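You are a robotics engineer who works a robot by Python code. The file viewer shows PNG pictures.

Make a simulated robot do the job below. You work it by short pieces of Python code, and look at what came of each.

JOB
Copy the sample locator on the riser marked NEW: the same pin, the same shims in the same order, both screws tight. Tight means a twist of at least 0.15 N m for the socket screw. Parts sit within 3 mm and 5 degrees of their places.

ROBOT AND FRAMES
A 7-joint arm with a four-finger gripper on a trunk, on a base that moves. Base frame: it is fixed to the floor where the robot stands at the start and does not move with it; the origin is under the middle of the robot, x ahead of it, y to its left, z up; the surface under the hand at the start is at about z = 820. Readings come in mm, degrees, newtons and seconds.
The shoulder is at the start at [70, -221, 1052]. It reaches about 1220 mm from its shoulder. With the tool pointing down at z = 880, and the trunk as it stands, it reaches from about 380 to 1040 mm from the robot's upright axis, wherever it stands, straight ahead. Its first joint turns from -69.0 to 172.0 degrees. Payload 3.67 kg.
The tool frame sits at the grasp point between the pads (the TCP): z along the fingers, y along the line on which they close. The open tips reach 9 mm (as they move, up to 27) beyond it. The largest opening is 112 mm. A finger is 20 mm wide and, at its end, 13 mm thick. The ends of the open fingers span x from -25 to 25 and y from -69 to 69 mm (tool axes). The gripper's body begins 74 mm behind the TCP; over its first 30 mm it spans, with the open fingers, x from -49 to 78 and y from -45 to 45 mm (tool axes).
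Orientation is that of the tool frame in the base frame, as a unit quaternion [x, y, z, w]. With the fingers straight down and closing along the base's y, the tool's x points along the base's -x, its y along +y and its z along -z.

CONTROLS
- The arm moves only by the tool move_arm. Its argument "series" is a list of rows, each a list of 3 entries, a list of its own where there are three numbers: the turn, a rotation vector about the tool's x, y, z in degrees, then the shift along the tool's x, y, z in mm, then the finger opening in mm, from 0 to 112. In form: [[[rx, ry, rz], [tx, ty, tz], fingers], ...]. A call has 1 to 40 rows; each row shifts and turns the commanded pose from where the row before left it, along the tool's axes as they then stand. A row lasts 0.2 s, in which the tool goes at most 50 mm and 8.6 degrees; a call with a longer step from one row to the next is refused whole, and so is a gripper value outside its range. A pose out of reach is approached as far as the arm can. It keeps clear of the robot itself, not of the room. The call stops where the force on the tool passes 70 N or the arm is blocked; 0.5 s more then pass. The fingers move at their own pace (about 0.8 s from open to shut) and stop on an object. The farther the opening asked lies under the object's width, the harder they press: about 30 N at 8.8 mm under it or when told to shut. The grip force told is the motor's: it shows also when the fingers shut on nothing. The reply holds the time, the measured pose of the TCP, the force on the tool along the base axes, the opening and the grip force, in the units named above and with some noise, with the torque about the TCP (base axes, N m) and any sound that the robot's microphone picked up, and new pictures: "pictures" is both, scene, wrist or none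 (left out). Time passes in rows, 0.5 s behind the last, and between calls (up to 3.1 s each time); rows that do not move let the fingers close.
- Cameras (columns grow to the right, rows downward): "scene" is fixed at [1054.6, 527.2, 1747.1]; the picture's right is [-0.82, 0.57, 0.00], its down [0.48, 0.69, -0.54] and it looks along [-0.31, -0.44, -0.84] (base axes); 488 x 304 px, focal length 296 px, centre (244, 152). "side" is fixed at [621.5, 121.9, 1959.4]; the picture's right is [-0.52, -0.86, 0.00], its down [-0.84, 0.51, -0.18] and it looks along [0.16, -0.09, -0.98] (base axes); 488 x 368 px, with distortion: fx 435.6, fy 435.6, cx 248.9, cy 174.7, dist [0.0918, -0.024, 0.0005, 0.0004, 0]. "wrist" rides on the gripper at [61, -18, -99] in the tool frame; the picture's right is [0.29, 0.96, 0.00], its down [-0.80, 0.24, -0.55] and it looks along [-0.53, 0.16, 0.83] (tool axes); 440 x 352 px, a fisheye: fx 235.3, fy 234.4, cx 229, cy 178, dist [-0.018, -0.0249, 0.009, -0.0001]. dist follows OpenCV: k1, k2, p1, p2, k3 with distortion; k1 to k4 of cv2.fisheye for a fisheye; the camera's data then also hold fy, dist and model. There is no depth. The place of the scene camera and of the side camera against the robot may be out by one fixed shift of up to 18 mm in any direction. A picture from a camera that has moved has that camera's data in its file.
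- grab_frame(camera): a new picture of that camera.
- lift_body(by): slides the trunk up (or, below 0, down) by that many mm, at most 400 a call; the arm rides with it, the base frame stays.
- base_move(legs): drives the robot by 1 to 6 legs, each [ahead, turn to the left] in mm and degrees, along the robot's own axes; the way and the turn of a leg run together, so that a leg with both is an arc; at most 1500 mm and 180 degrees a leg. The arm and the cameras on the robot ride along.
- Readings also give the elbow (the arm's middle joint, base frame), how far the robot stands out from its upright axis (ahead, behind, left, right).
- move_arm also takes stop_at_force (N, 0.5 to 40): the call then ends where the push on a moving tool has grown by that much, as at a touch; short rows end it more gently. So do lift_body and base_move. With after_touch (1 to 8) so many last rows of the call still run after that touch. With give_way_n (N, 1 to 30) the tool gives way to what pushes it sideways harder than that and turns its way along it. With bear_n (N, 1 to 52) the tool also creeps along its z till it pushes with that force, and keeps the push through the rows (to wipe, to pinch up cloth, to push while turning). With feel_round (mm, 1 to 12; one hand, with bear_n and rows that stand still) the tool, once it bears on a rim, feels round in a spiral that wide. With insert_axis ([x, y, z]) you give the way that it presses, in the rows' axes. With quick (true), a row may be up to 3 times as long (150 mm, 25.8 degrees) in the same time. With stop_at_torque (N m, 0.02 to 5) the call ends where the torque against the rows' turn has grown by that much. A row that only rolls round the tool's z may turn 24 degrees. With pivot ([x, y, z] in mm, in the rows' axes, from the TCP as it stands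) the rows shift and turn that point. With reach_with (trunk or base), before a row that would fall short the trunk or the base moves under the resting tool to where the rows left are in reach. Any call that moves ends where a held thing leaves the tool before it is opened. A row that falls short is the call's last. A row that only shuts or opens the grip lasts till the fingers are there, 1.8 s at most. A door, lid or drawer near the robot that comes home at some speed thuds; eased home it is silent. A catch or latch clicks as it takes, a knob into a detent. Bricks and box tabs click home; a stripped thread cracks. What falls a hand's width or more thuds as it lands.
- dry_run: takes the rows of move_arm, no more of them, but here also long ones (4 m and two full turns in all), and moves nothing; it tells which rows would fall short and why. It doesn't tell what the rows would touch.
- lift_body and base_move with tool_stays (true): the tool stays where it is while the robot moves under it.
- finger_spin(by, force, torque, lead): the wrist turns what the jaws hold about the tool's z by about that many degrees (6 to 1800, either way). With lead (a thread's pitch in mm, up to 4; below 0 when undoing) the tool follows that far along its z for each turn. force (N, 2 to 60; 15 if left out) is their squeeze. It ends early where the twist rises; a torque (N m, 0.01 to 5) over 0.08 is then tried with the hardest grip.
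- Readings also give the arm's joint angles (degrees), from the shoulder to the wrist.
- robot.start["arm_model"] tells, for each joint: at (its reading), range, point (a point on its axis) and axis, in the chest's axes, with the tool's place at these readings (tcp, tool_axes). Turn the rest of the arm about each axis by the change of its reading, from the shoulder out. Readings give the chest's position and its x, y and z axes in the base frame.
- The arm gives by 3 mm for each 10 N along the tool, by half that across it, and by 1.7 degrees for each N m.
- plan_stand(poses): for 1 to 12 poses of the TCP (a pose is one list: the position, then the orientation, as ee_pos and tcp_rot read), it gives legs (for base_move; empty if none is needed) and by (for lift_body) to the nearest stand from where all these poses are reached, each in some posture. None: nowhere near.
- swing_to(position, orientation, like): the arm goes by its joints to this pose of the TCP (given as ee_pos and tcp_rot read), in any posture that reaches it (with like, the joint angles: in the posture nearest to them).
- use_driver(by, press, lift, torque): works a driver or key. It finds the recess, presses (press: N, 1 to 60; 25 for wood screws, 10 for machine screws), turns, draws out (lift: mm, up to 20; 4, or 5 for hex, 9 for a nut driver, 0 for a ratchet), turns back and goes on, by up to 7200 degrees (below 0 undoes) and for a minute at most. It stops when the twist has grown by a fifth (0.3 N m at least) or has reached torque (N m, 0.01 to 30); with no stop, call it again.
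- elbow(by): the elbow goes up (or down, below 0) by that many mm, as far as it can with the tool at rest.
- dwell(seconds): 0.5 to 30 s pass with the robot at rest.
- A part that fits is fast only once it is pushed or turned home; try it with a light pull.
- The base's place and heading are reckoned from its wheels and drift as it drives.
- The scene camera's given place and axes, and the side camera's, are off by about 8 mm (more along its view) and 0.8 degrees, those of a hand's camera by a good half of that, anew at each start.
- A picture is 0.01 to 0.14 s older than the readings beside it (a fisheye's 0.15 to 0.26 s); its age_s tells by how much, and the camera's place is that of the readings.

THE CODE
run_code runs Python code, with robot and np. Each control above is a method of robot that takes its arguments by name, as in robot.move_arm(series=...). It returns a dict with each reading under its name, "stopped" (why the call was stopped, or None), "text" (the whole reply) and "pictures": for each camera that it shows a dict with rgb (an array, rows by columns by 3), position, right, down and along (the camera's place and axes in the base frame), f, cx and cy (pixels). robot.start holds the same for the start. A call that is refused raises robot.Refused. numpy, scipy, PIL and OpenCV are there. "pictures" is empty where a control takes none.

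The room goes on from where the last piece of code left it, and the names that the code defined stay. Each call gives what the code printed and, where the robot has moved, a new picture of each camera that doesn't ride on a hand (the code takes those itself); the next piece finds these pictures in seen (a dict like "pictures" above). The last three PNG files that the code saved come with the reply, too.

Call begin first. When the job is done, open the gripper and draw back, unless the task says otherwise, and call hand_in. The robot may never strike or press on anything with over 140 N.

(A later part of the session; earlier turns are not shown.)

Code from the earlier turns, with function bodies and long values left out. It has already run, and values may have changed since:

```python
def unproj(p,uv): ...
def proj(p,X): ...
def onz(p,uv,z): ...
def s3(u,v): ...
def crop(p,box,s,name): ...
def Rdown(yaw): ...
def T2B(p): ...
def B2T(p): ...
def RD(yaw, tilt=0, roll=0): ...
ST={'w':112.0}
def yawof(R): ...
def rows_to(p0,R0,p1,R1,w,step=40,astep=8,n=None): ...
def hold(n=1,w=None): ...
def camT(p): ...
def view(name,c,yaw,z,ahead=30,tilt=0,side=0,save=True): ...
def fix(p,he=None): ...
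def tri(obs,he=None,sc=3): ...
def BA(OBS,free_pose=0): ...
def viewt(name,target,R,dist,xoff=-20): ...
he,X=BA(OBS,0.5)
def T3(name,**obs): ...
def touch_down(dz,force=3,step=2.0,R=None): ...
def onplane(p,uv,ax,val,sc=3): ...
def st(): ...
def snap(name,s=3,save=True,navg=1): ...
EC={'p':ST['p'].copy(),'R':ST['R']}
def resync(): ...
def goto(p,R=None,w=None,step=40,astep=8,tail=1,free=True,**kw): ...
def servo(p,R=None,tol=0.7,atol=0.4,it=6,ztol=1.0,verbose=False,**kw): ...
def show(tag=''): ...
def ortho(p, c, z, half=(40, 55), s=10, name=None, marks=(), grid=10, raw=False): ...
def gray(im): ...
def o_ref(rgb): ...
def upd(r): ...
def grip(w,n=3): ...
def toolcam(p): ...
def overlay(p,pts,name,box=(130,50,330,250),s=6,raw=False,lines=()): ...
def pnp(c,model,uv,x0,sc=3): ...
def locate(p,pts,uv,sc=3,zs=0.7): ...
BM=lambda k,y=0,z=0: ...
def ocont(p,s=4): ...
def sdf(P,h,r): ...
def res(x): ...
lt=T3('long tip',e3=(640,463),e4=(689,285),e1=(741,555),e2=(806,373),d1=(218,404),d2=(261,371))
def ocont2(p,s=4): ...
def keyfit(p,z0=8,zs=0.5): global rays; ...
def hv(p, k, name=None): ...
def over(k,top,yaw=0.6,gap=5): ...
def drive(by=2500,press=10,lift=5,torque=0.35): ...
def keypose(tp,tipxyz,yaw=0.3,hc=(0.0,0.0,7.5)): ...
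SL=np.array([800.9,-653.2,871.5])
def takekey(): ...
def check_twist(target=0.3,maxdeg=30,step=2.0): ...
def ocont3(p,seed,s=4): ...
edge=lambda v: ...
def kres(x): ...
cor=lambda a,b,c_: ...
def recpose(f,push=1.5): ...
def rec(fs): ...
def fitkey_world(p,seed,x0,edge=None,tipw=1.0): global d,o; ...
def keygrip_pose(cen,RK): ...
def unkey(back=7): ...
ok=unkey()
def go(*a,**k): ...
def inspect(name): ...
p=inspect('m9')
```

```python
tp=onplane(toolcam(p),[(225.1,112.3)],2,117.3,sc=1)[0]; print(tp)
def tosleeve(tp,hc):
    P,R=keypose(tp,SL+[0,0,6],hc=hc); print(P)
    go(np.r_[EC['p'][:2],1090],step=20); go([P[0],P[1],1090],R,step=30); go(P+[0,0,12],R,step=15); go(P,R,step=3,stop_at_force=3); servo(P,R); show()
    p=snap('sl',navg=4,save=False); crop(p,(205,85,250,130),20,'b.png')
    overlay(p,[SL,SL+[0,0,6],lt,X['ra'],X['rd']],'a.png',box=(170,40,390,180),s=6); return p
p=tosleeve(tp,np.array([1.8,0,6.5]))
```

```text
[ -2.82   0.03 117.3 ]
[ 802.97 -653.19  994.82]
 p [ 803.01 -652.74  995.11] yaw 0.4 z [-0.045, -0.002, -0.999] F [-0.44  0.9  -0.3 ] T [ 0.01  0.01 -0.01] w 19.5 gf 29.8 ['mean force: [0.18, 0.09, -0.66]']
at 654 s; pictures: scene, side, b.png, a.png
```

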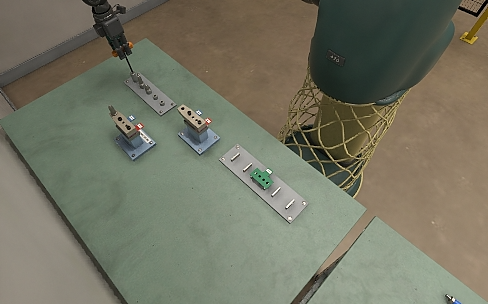

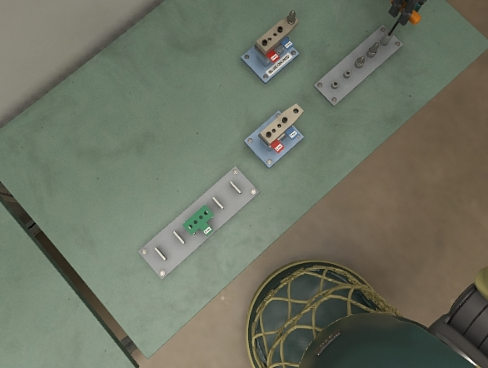

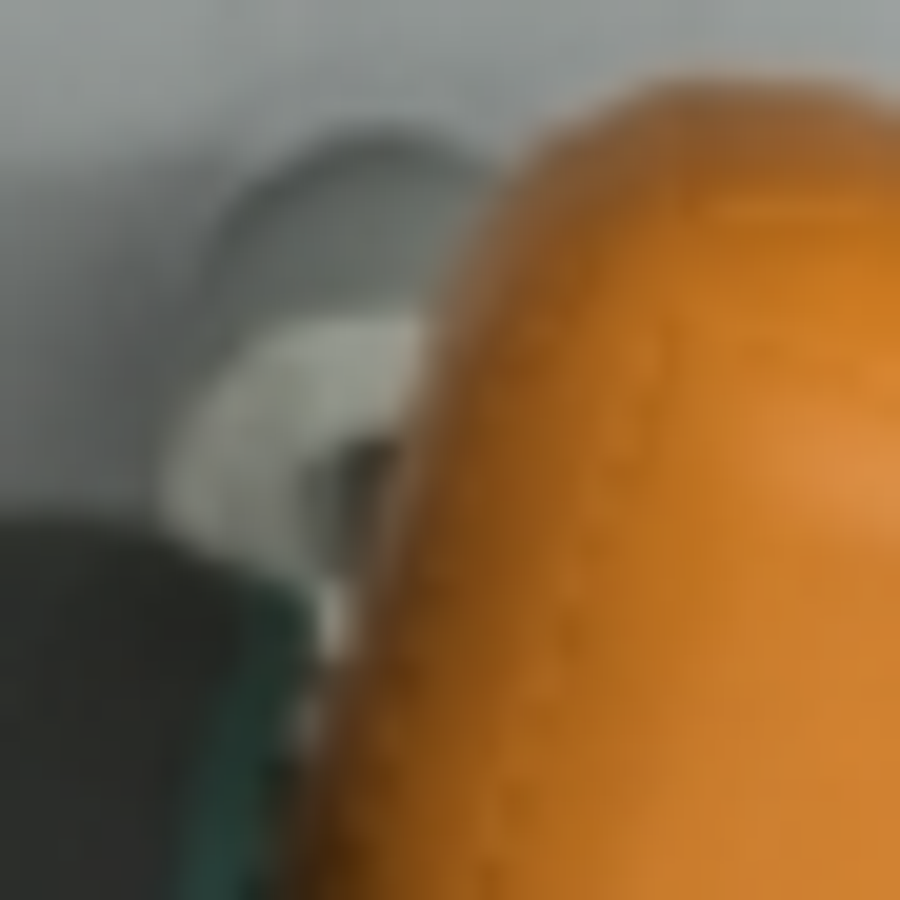

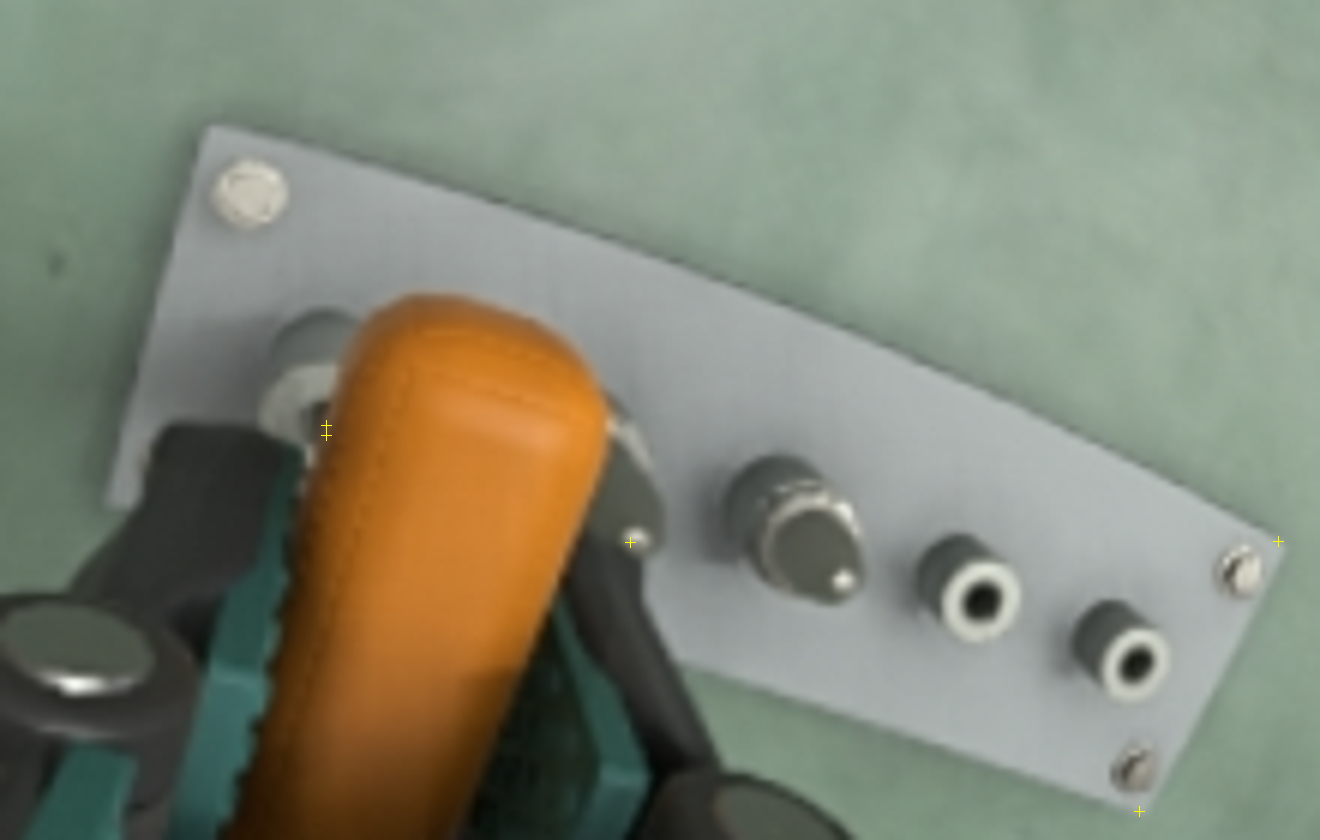

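```python
def intosleeve(p,tp,px):
    q=fix(p); sl=onplane(q,[px],2,871.5,sc=1)[0]; tipw=p['tcp']+p['R'].apply(tp); print(sl,tipw)
    P2=EC['p'].copy(); P2[:2]+=0.9*(sl-tipw)[:2]
    go(P2,tail=2,free=False)
    go(P2-[0,0,16],step=1.2,stop_at_force=2.5,free=False); show()
    P3=P2.copy(); P3[:2]+=0.15*ST['f'][:2]*2; P3[2]=P2[2]-(tipw[2]-826.0)
    goto(P3,step=2,stop_at_force=4,free=False); show()
    return ST['p'][2]<P3[2]+4
ok=intosleeve(p,tp,(224.1,110.5)); print(ok)
if ok:
    grip(38); show(); resync()
    go([801.2,-653.3,945.7],RD(0.3),step=2,astep=2,tail=2,stop_at_force=3); servo([801.2,-653.3,945.7]); show()
    p=snap('e22',navg=2); keyfit(p,ST['p'][2]-938,0.5)
```

```text
[ 800.93 -653.01  871.5 ] [ 800.81 -652.06  877.41]
 p [ 803.13 -653.96  979.42] yaw 0.4 z [-0.036, 0.003, -0.999] F [ 1.3  -0.14 -0.2 ] T [-0.06 -0.11  0.03] w 19.5 gf 29.9 []
 p [ 802.85 -653.52  945.54] yaw 0.4 z [-0.039, -0.0, -0.999] F [-0.6  -2.13  2.3 ] T [-0.09 -0.08  0.01] w 19.5 gf 29.8 []
True
 p [ 803.12 -653.35  942.83] yaw 0.4 z [-0.038, 0.0, -0.999] F [-0.58 -0.4   0.4 ] T [ 0.01 -0.03 -0.01] w 37.5 gf 0.1 ['mean force: [0.13, -0.32, 0.49]']
 p [ 801.12 -653.62  946.45] yaw -0.0 z [0.0, -0.002, -1.0] F [ 0.49 -0.09 -0.5 ] T [ 0.    0.02 -0.04] w 37.5 gf 0.1 ['mean force: [0.25, 0.08, -0.29]']
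key in tool [ 0.61  0.04  8.28 -0.02 -0.12] 0.2268552542661329 0.37256414633406837
at 666 s; pictures: scene, side, e22.png
```

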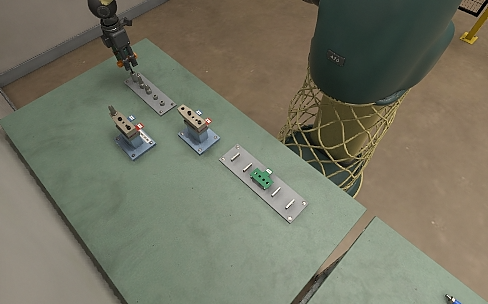

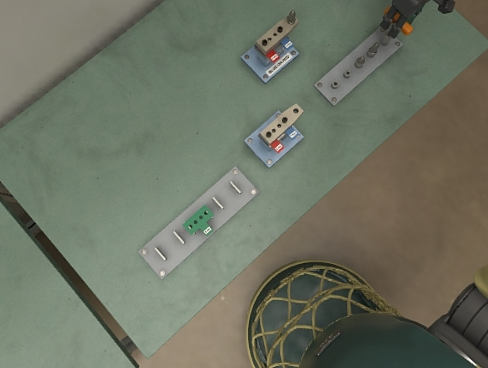

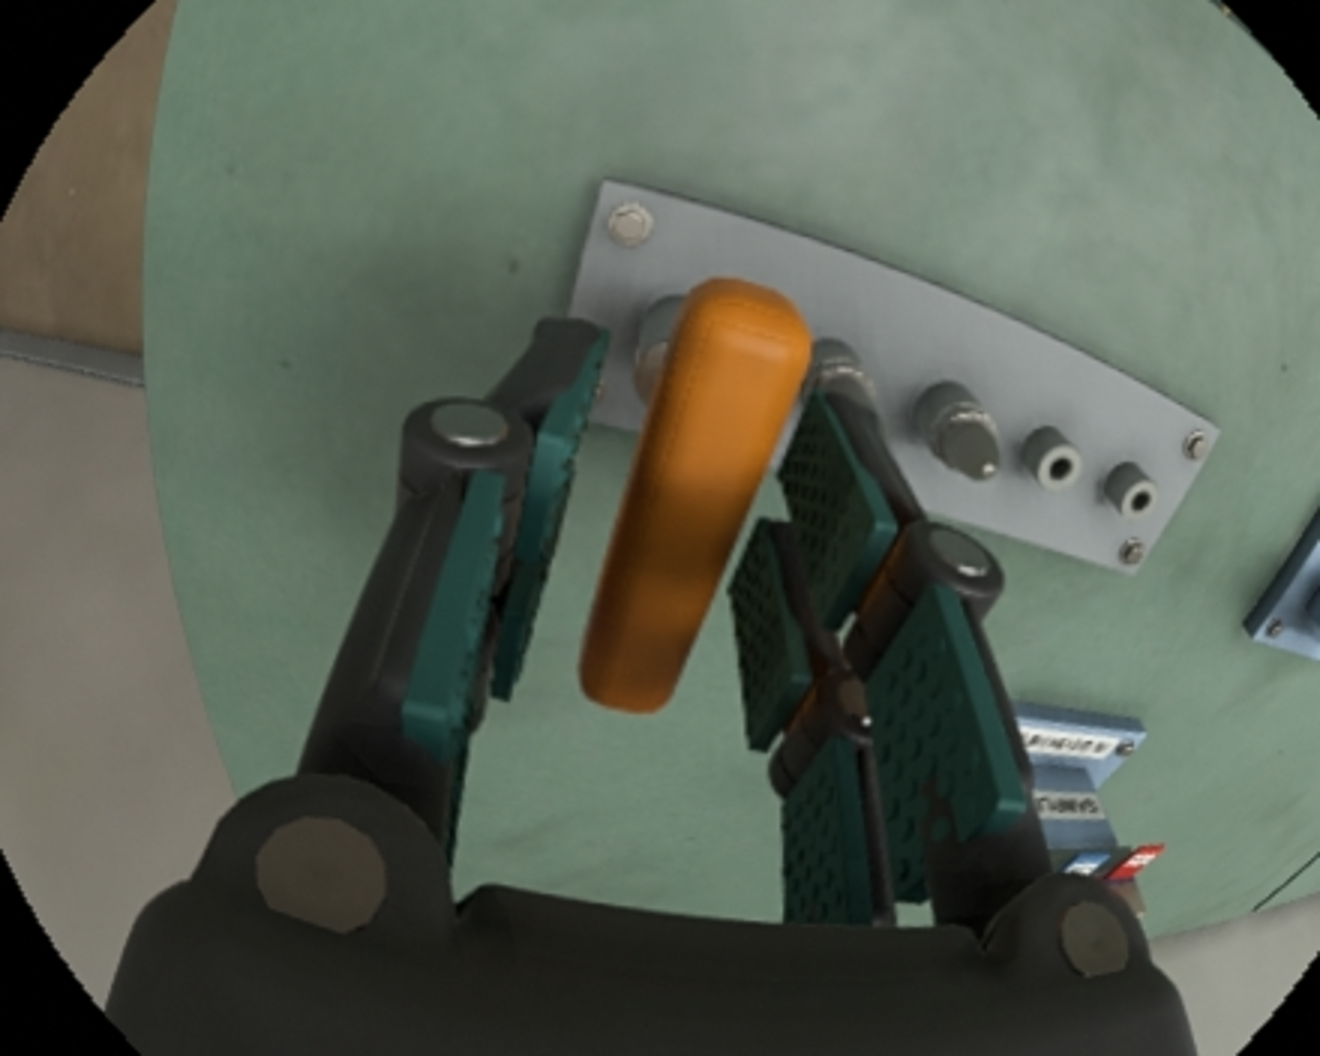

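```python
def takekey():
    grip(24); grip(0,5); show()
    go([801.2,-653.3,1008],step=4,stop_at_force=8,tail=2,free=False); show()
    go([801.2,-653.3,1090],step=20)
    go([710,-480,1090],step=30,tail=2)
    p=snap('kt',navg=4,save=False); crop(p,(205,85,250,130),20,'b.png'); return p
p=takekey()
TIPT=np.array([-0.1,-0.4,119.0])
P,R=over(-26,947.2); go([P[0],P[1],1090],R,step=25); go(P,R,step=5,stop_at_force=3); servo(P,R); show()
p=snap('e23',navg=2,save=False)
overlay(p,[BM(k) for k in (9,-9,-64)]+[BM(26,0,8),BM(-26,0,13.5),BM(38,-18),BM(38,18),BM(-78,-13),BM(-78,13)]+[X[k] for k in 'ab'],'a.png',box=(140,20,340,160),s=6)
```

```text
p [ 801.68 -654.04  945.58] yaw 0.5 z [-0.001, 0.002, -1.0] F [1.15 0.7  0.6 ] T [ 0.01 -0.01  0.  ] w 19.4 gf 29.7 ['mean force: [-0.03, 0.18, 0.12]']
 p [ 801.23 -653.66 1008.4 ] yaw 0.5 z [-0.001, 0.0, -1.0] F [ 0.59 -0.11 -0.6 ] T [ 0.03 -0.01 -0.02] w 19.4 gf 29.9 ['mean force: [0.02, -0.18, -0.28]']
 p [ 798.5  -272.56 1070.6 ] yaw 0.5 z [-0.0, -0.001, -1.0] F [ 0.56  0.3  -0.7 ] T [-0.01 -0.01 -0.01] w 19.4 gf 29.9 ['mean force: [-0.4, -0.42, -0.46]']
at 683 s; pictures: scene, side, b.png, a.png
```

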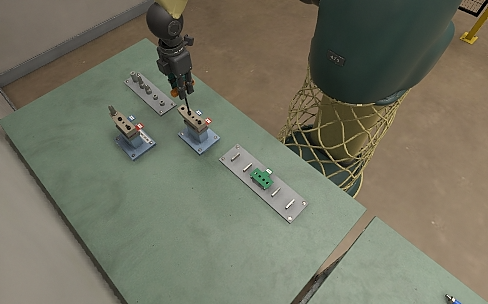

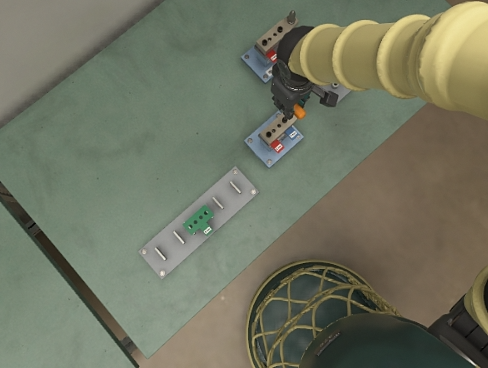

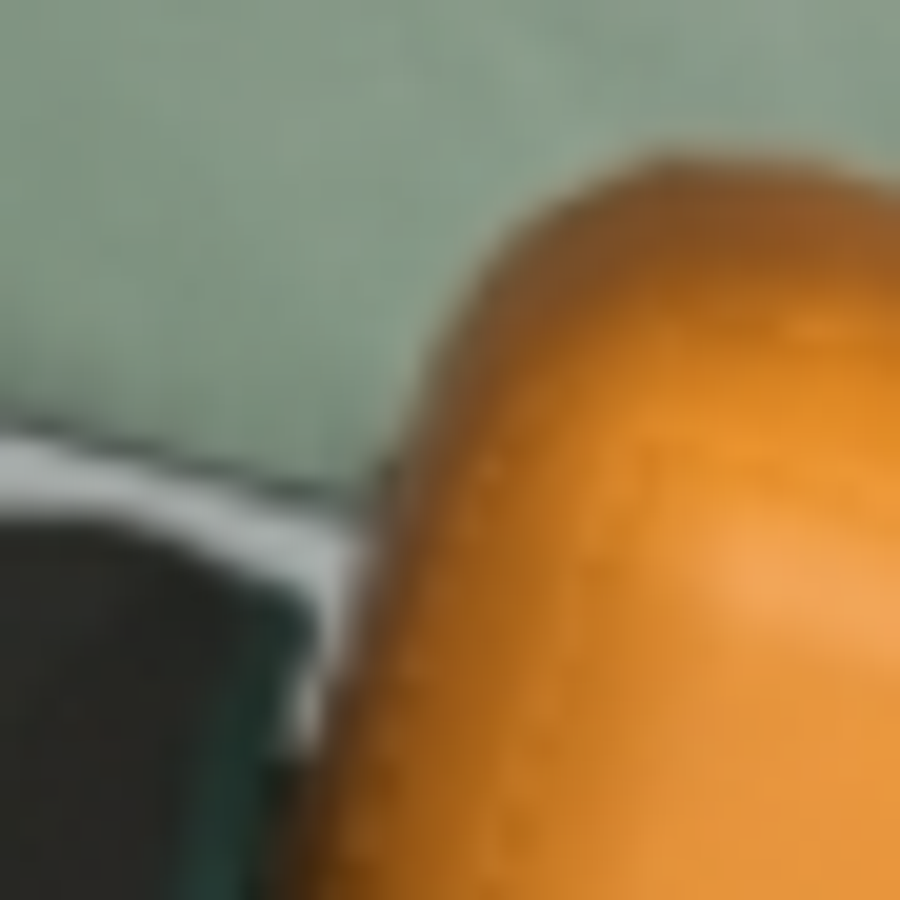

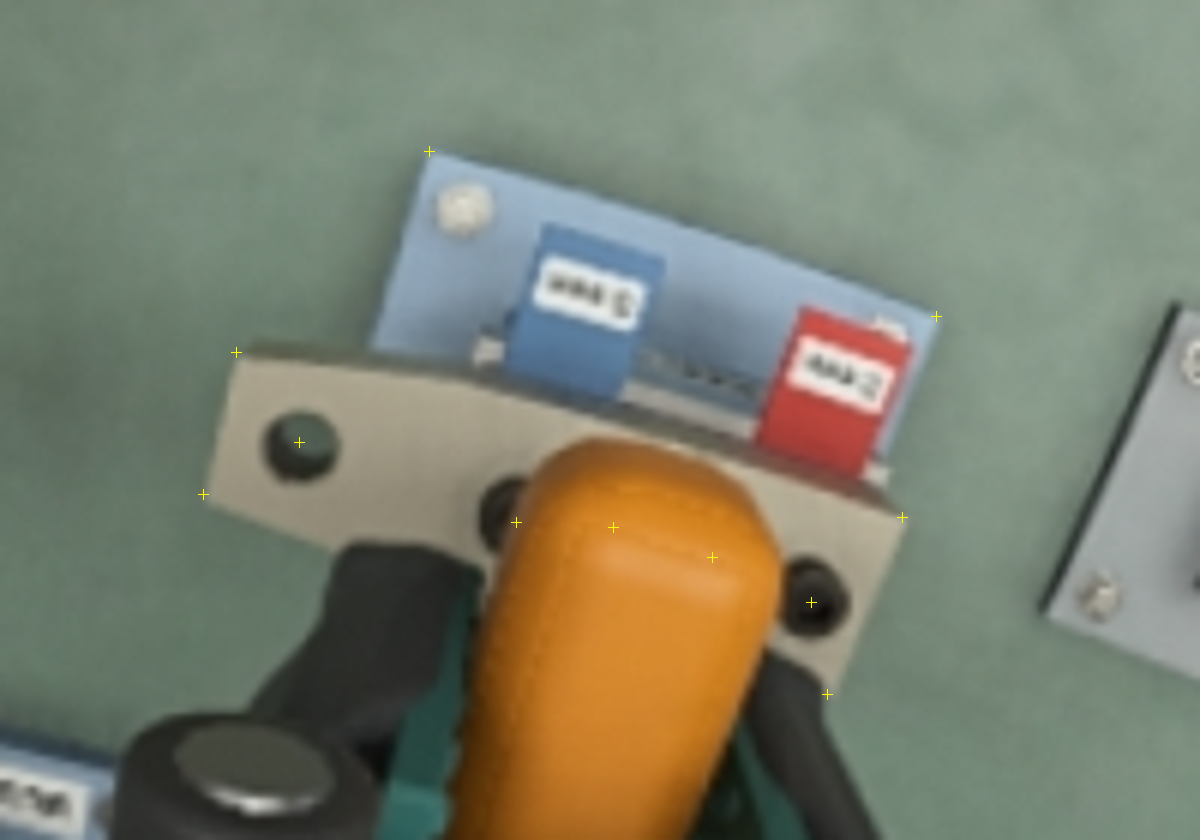

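```python
drive(press=8); p=snap('e24',navg=2)
```

```text
t=741 p [ 801.9  -270.82 1069.12] yaw -37.6 z [0.012, -0.003, -1.0] F [ 0.36 -0.27 -0.9 ] T [-0.02  0.    0.02] w 19.4 gf 29.5 ['turned: 304.0']
screw in tool [  2.74  -4.22 118.46]
at 741 s; pictures: scene, side, e24.png
```

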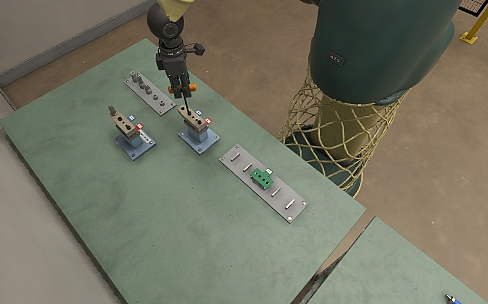

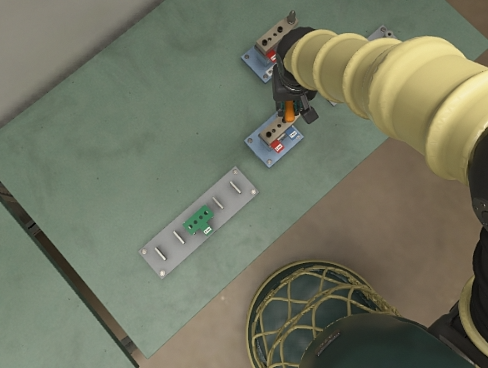

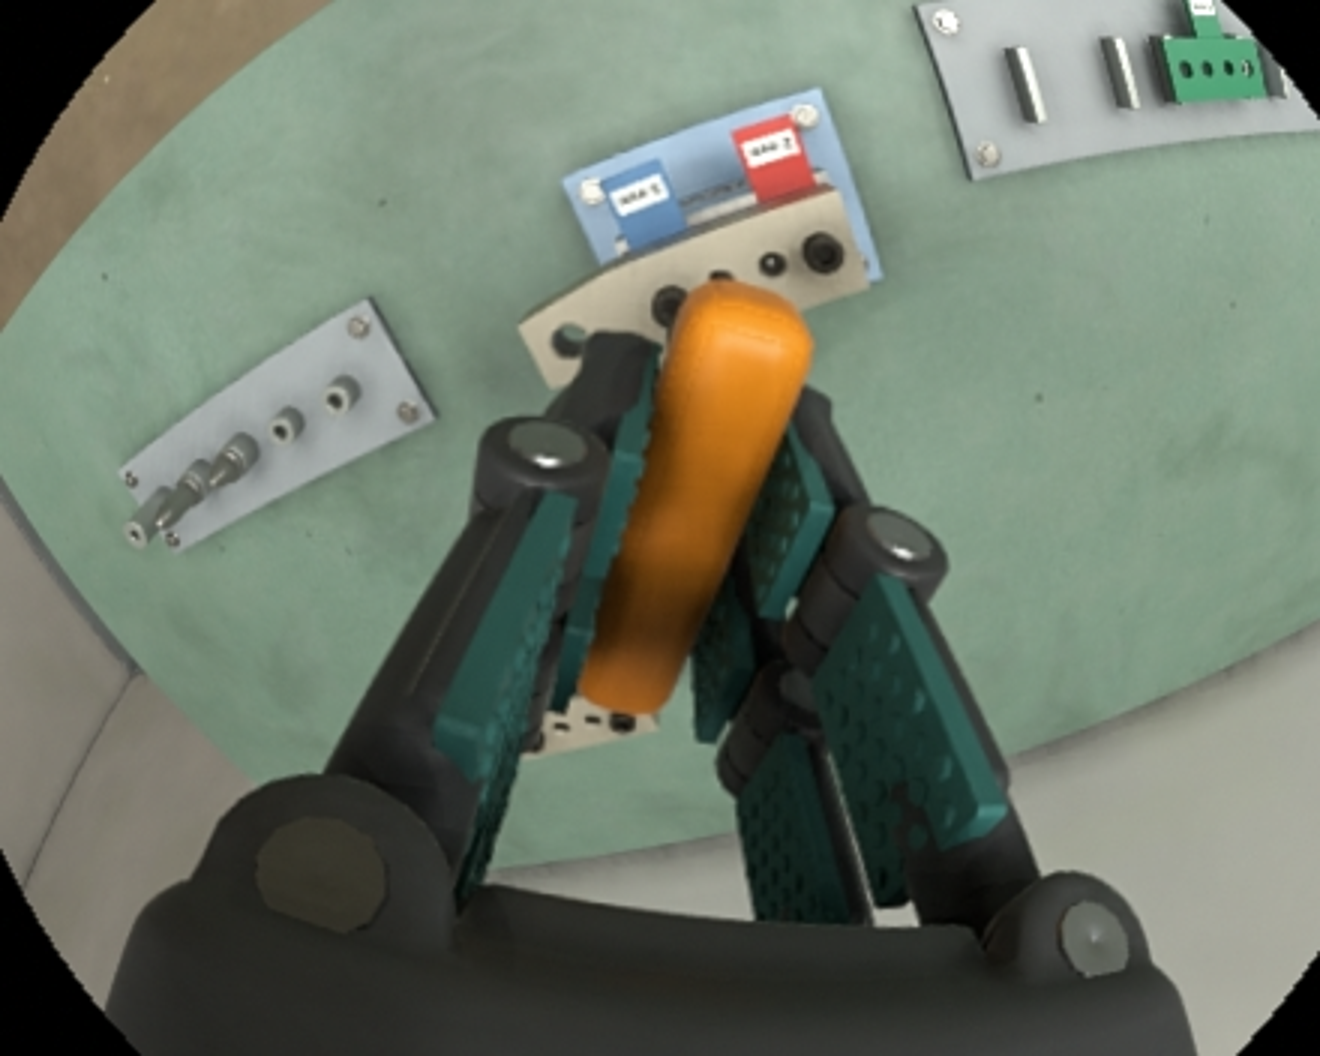

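```python
show()
```

```text
 p [ 801.9  -270.82 1069.12] yaw -37.6 z [0.012, -0.003, -1.0] F [ 0.36 -0.27 -0.9 ] T [-0.02  0.    0.02] w 19.4 gf 29.5 ['turned: 304.0']
at 741 s; pictures: none, as the robot has not moved
```

```python
p=inspect('i9'); show()
```

```text
p [ 705.51 -135.41  984.42] yaw 0.5 z [-0.001, -0.002, -1.0] F [-0.44 -0.73 -0.3 ] T [-0.04  0.02 -0.01] w 19.4 gf 29.9 ['mean force: [-0.26, 0.26, -0.47]']
at 750 s; pictures: scene, side, a.png, b.png
```

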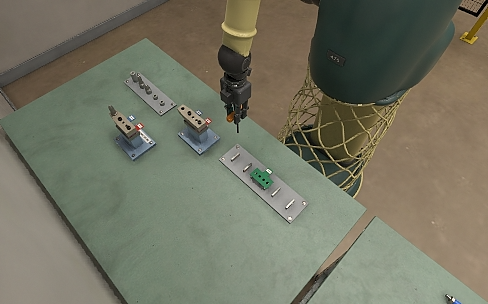

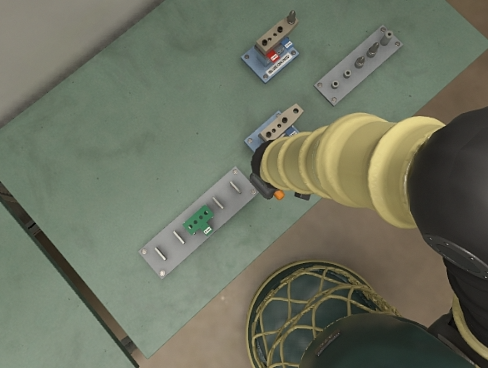

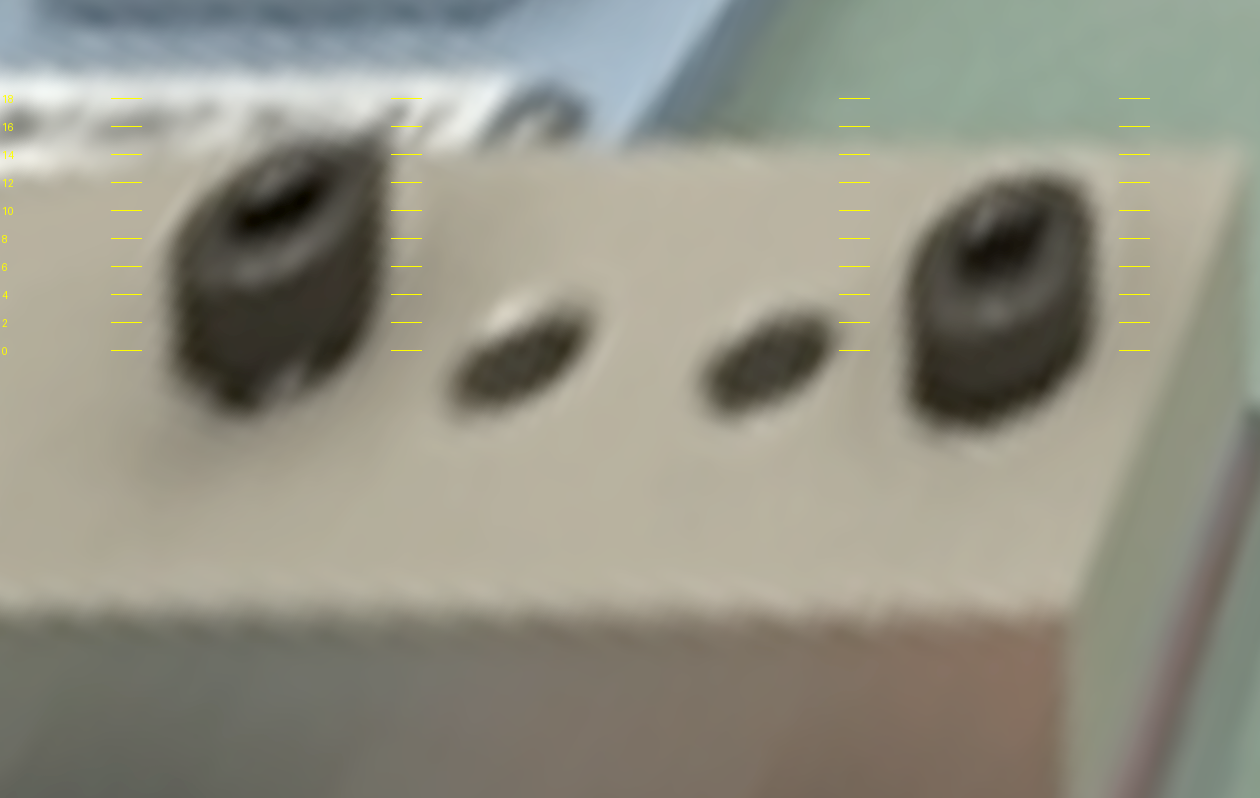

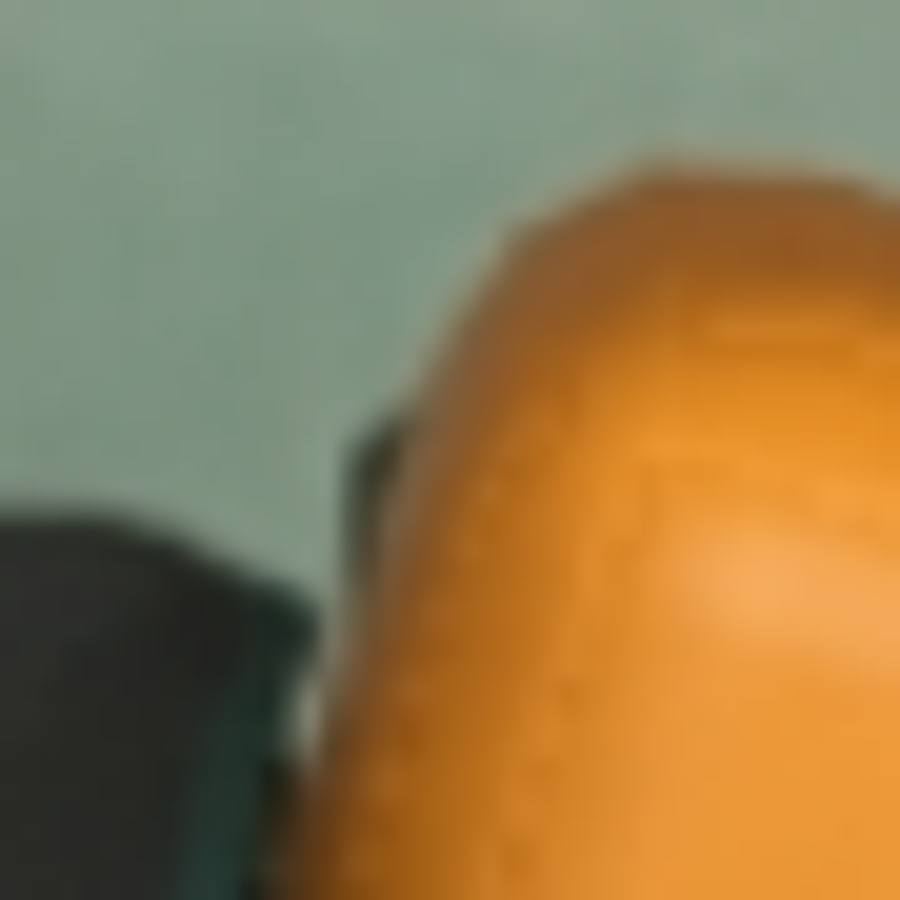

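```python
tc=toolcam(p)
a=onplane(tc,[(225.05,108.4),(225.5,109.1)],2,119,sc=1); print(a)
TIPT=np.r_[(a[0]-a[1])[:2]+[0,-0.2],119.0]; print(TIPT)
P,R=over(-26,934+11.8); print(P)
go([705,-135,1090],step=15); go([P[0],P[1],1090],R,step=20); go(P,R,step=4,stop_at_force=3); servo(P,R); show()
r=drive(press=10); print(r['text'][:900])
```

```text
[[  0.38  -0.99 119.  ]
 [ -0.17  -0.38 119.  ]]
[  0.55  -0.8  119.  ]
[ 799.1  -271.99 1069.8 ]
 p [ 799.45 -271.77 1069.51] yaw 0.9 z [-0.001, -0.001, -1.0] F [-0.01 -0.61 -0.4 ] T [0.   0.01 0.  ] w 19.4 gf 29.6 ['mean force: [-0.18, 0.45, -0.88]']
t=809 p [ 800.9  -273.36 1066.09] yaw -37.1 z [0.026, 0.008, -1.0] F [ 0.35  0.24 -0.2 ] T [ 0.01  0.01 -0.01] w 19.4 gf 30.2 ['turned: 304.0']
screw in tool [  4.14  -3.59 118.4 ]
t: 809.2
ee_pos: [836.7, -121.6, 1066.5]
tcp_rot: [0.23, 0.973, 0.009, 0.01]
ft_force: [0.3, 0.3, -0.2]
ft_torque: [0.01, 0.01, -0.01]
width: 19.4
gripper_force: 30.2
joint angles: [155.6, -4.2, -9.3, 125.1, 16.3, -30.8, 16.3]
elbow: [548.0, -88.6, 1675.5]
trunk travel left (down, up): [-666.0, 174.0]
robot x, y, heading: [199.6, 37.7, 10.4]
stands out: [657.0, 280.0, 300.0, 335.0]
chest position: [202.3, 37.4, 1218.1]
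chest axes: [[0.9837, 0.1801, -0.0001], [-0.1801, 0.9837, 0.0003], [0.0001, -0.0003, 1.0]]
turned: 304.0
at 809 s; pictures: scene, side
```

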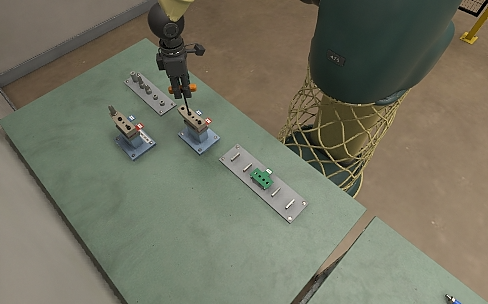

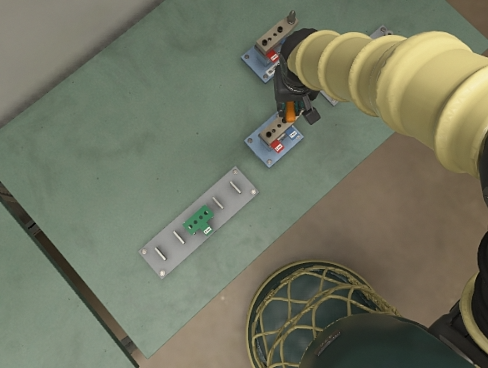

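```python
am=robot.start['arm_model']
print(am if not isinstance(am,dict) else {k:(v if k!='joints' else [(j['at'],j['range']) for j in v]) for k,v in am.items()})
p=inspect('i10'); show(); print(ST['r']['text'][:600])
```

```text
{'at': [165.71, -6.71, 24.56, 99.96, 0.02, -64.28, 25.39], 'range': [[-66.0, 170.0], [-23.0, 147.0], [-147.0, 147.0], [2.0, 144.0], [-164.0, 164.0], [-115.0, 115.0], [-172.0, 172.0]], 'point': [[69.9, -136.0, 0.1], [69.9, -221.3, 0.1], [108.1, -203.1, 150.3], [229.0, -145.4, 490.7], [368.4, -79.3, 457.0], [634.1, 46.8, 315.4], [634.1, 46.8, 260.4]], 'axis': [[0.0, -1.0, 0.0001], [0.9691, 0.0, -0.2466], [0.2449, 0.1169, 0.9625], [-0.4289, 0.9033, -0.0006], [0.814, 0.3863, -0.4338], [0.4288, -0.9034, 0.0002], [0.0002, -0.0001, -1.0]], 'slides': [False, False, False, False, False, False, False], 'tcp': [634.1, 46.7, 93.9], 'tool_axes': [[-1.0, 0.0, -0.0002], [0.0, 1.0, -0.0001], [0.0002, -0.0001, -1.0]]}
 p [ 705.94 -134.31  985.49] yaw 0.5 z [-0.002, 0.0, -1.0] F [ 0.69  0.99 -1.5 ] T [-0.01  0.   -0.04] w 19.4 gf 30.0 ['mean force: [-0.31, 0.31, -0.62]']
t: 818.5
ee_pos: [718.7, -3.1, 985.4]
tcp_rot: [-0.096, 0.995, 0.0, -0.001]
ft_force: [0.5, 1.1, -1.5]
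mean force: [-0.31, 0.31, -0.62]
ft_torque: [-0.01, 0.0, -0.04]
width: 19.4
gripper_force: 30.0
joint angles: [152.9, -7.3, 9.3, 136.6, 8.0, -15.8, 3.2]
elbow: [559.6, -49.3, 1660.0]
joints allow a turn about the tool's z of: [50.0, -250.0]
trunk travel left (down, up): [-666.0, 174.0]
robot x, y, heading: [199.6, 37.7, 10.4]
stands out: [555.0, 280.0, 300.0, 300.0]
chest position: [202.4, 37.5, 1218.1]
chest axes: [[0.9837, 0.18, -0.0002], [-0.18, 0.9837, 0.0002], [0.0002, -0.0002, 1.0]]
at 819 s; pictures: scene, side, a.png, b.png
```

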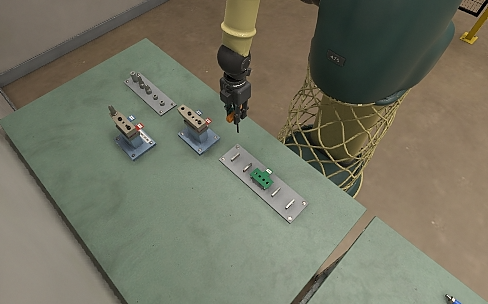

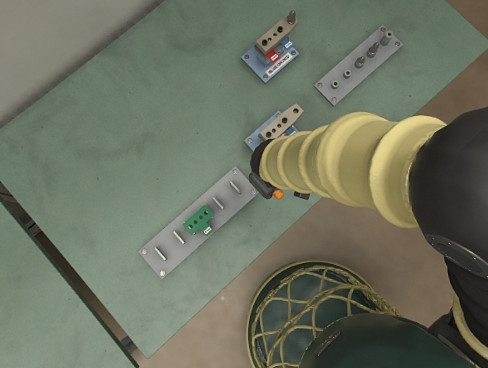

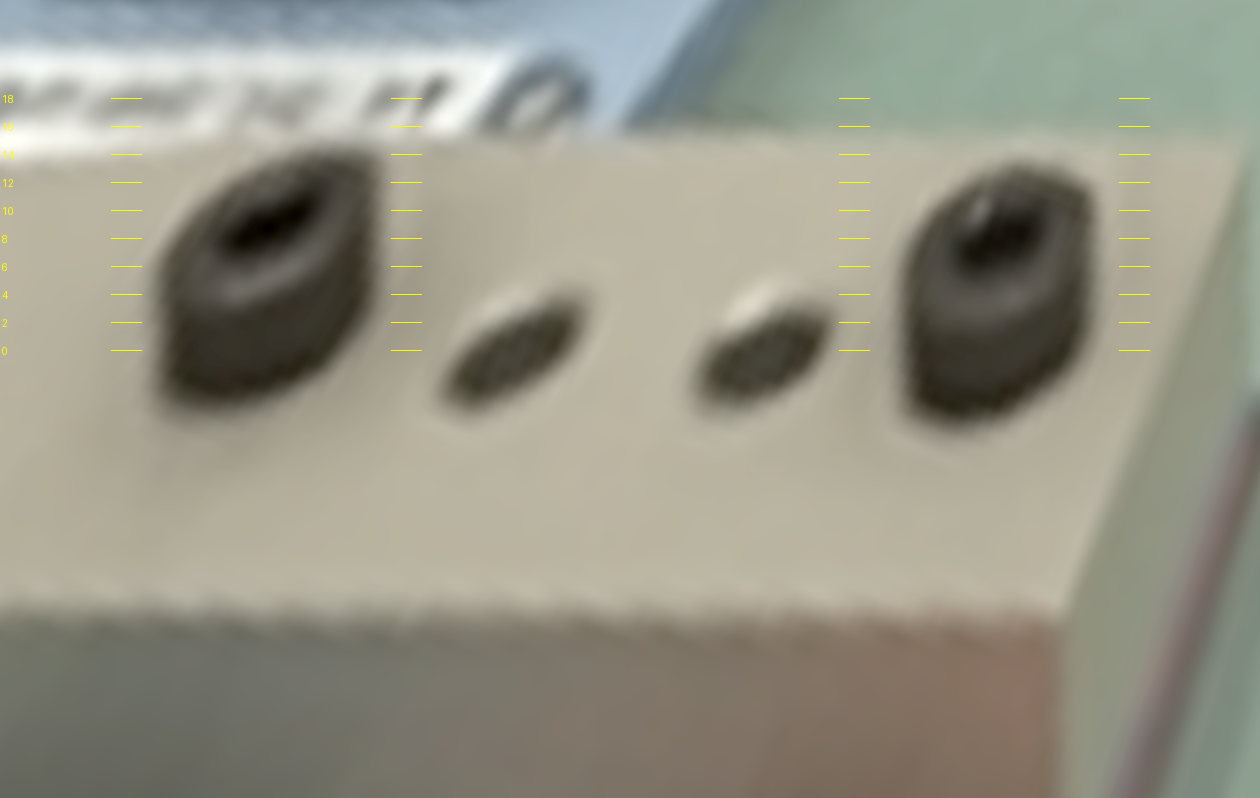

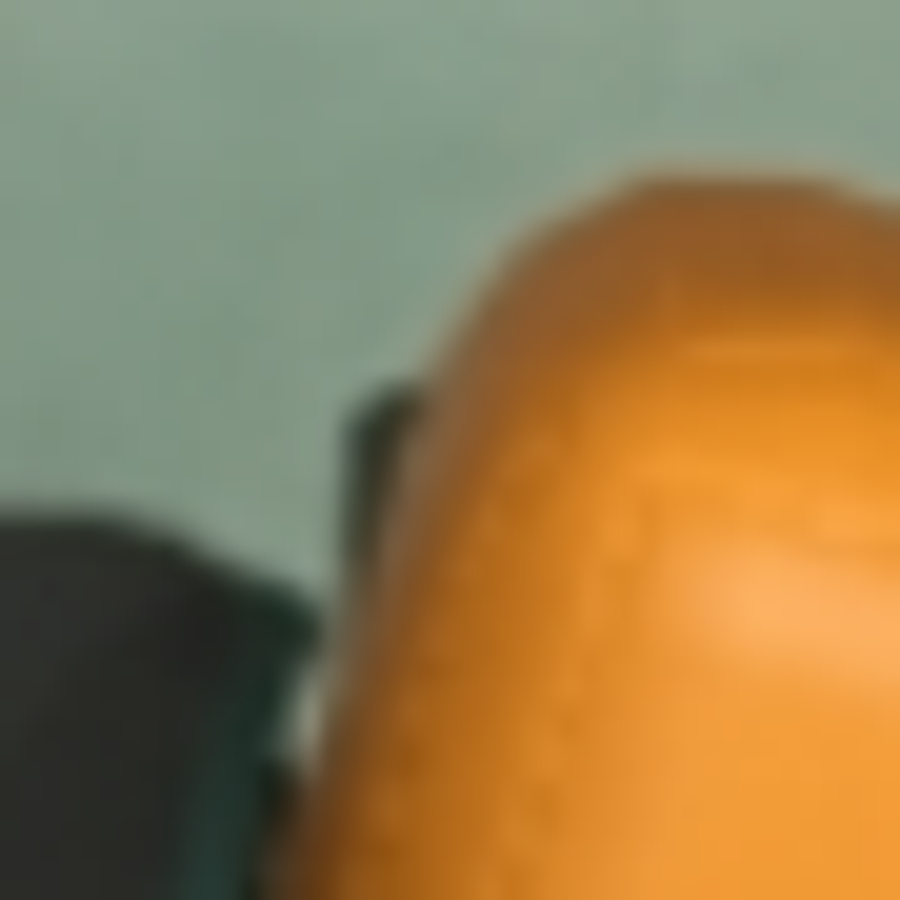

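```python
tc=toolcam(p)
a=onplane(tc,[(225.05,107.1),(225.5,109.1)],2,119,sc=1); print(a)
TIPT=np.r_[(a[0]-a[1])[:2]+[0,-0.2],119.0]; print(TIPT)
P,R=over(-26,934+9.8,yaw=60.6); print(P)
go([705,-135,1090],step=15); go([P[0],P[1],1090],R,step=20); go(P,R,step=4,stop_at_force=3); servo(P,R); show(); print([l for l in ST['r']['text'].split('\n') if 'joint' in l])
r=drive(press=10); print(r['text'][:900])
```

```text
[[  1.63  -1.36 119.  ]
 [ -0.17  -0.38 119.  ]]
[  1.8   -1.17 119.  ]
[ 798.41 -270.65 1067.8 ]
 p [ 798.78 -271.2  1067.37] yaw 60.7 z [-0.001, -0.004, -1.0] F [ 0.22 -0.45 -1.  ] T [ 0.    0.02 -0.02] w 19.4 gf 29.7 []
['joint angles: [156.6, 14.7, 3.0, 124.7, -26.8, -34.8, -41.3]', "joints allow a turn about the tool's z of: [140.0, -160.0]"]
t=887 p [ 800.03 -273.12 1055.45] yaw 68.8 z [-0.008, 0.031, -0.999] F [-1.29 -0.37 -0.2 ] T [-0.    0.19  0.01] w 19.4 gf 29.6 ['mean force: [-0.11, -0.03, 2.17]', 'turned: 0.0', 'stopped: the bit has found no recess']
screw in tool [  3.29  -0.76 118.46]
t: 887.3
ee_pos: [835.8, -122.2, 1055.0]
tcp_rot: [-0.638, 0.77, 0.016, 0.004]
ft_force: [-1.2, -0.6, -0.2]
mean force: [-0.11, -0.03, 2.17]
ft_torque: [-0.04, 0.19, 0.01]
width: 19.4
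gripper_force: 29.6
joint angles: [155.2, 17.5, 3.6, 124.3, -28.3, -34.8, -49.0]
elbow: [576.0, -276.0, 1653.1]
trunk travel left (down, up): [-666.0, 174.0]
robot x, y, heading: [199.6, 37.7, 10.4]
stands out: [664.0, 280.0, 300.0, 454.0]
chest position: [202.4, 38.8, 1217.8]
chest axes: [[0.9837, 0.18, -0.0008], [-0.18, 0.9837, 0.0004], [0.0008, -0.0003, 1.0]]
turned: 0.0
stopped: the bit has found no recess
at 887 s; pictures: scene, side
```

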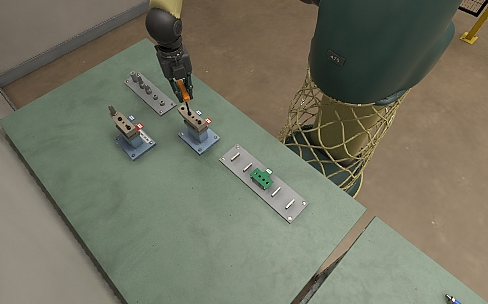

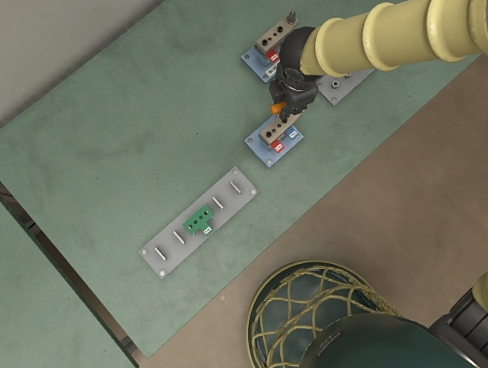

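```python
p=snap('nr',navg=4,save=False)
overlay(p,[BM(-26),BM(-26)+[0,0,9.5],BM(26),BM(26)+[0,0,8.4],BM(-64)],'a.png',box=(150,40,320,180),s=7)
crop(p,(205,85,250,130),20,'b.png')
from PIL import Image
fr=[robot.grab_frame(camera='scene')['pictures']['scene']['rgb'].astype(float) for i in range(4)]
im=Image.fromarray(np.mean(fr,0).astype('uint8')).crop((165,80,225,140)).resize((900,900),Image.BICUBIC); im.save('c.png')
r=upd(robot.dwell(seconds=1)); show()
```

```text
p [ 799.68 -273.02 1055.2 ] yaw 68.8 z [-0.005, 0.03, -1.0] F [-0.86 -0.25 -0.8 ] T [ 0.01  0.07 -0.03] w 19.4 gf 29.9 ['mean force: [-0.35, -0.48, -0.37]']
at 888 s; pictures: scene, side, a.png, b.png, c.png
```

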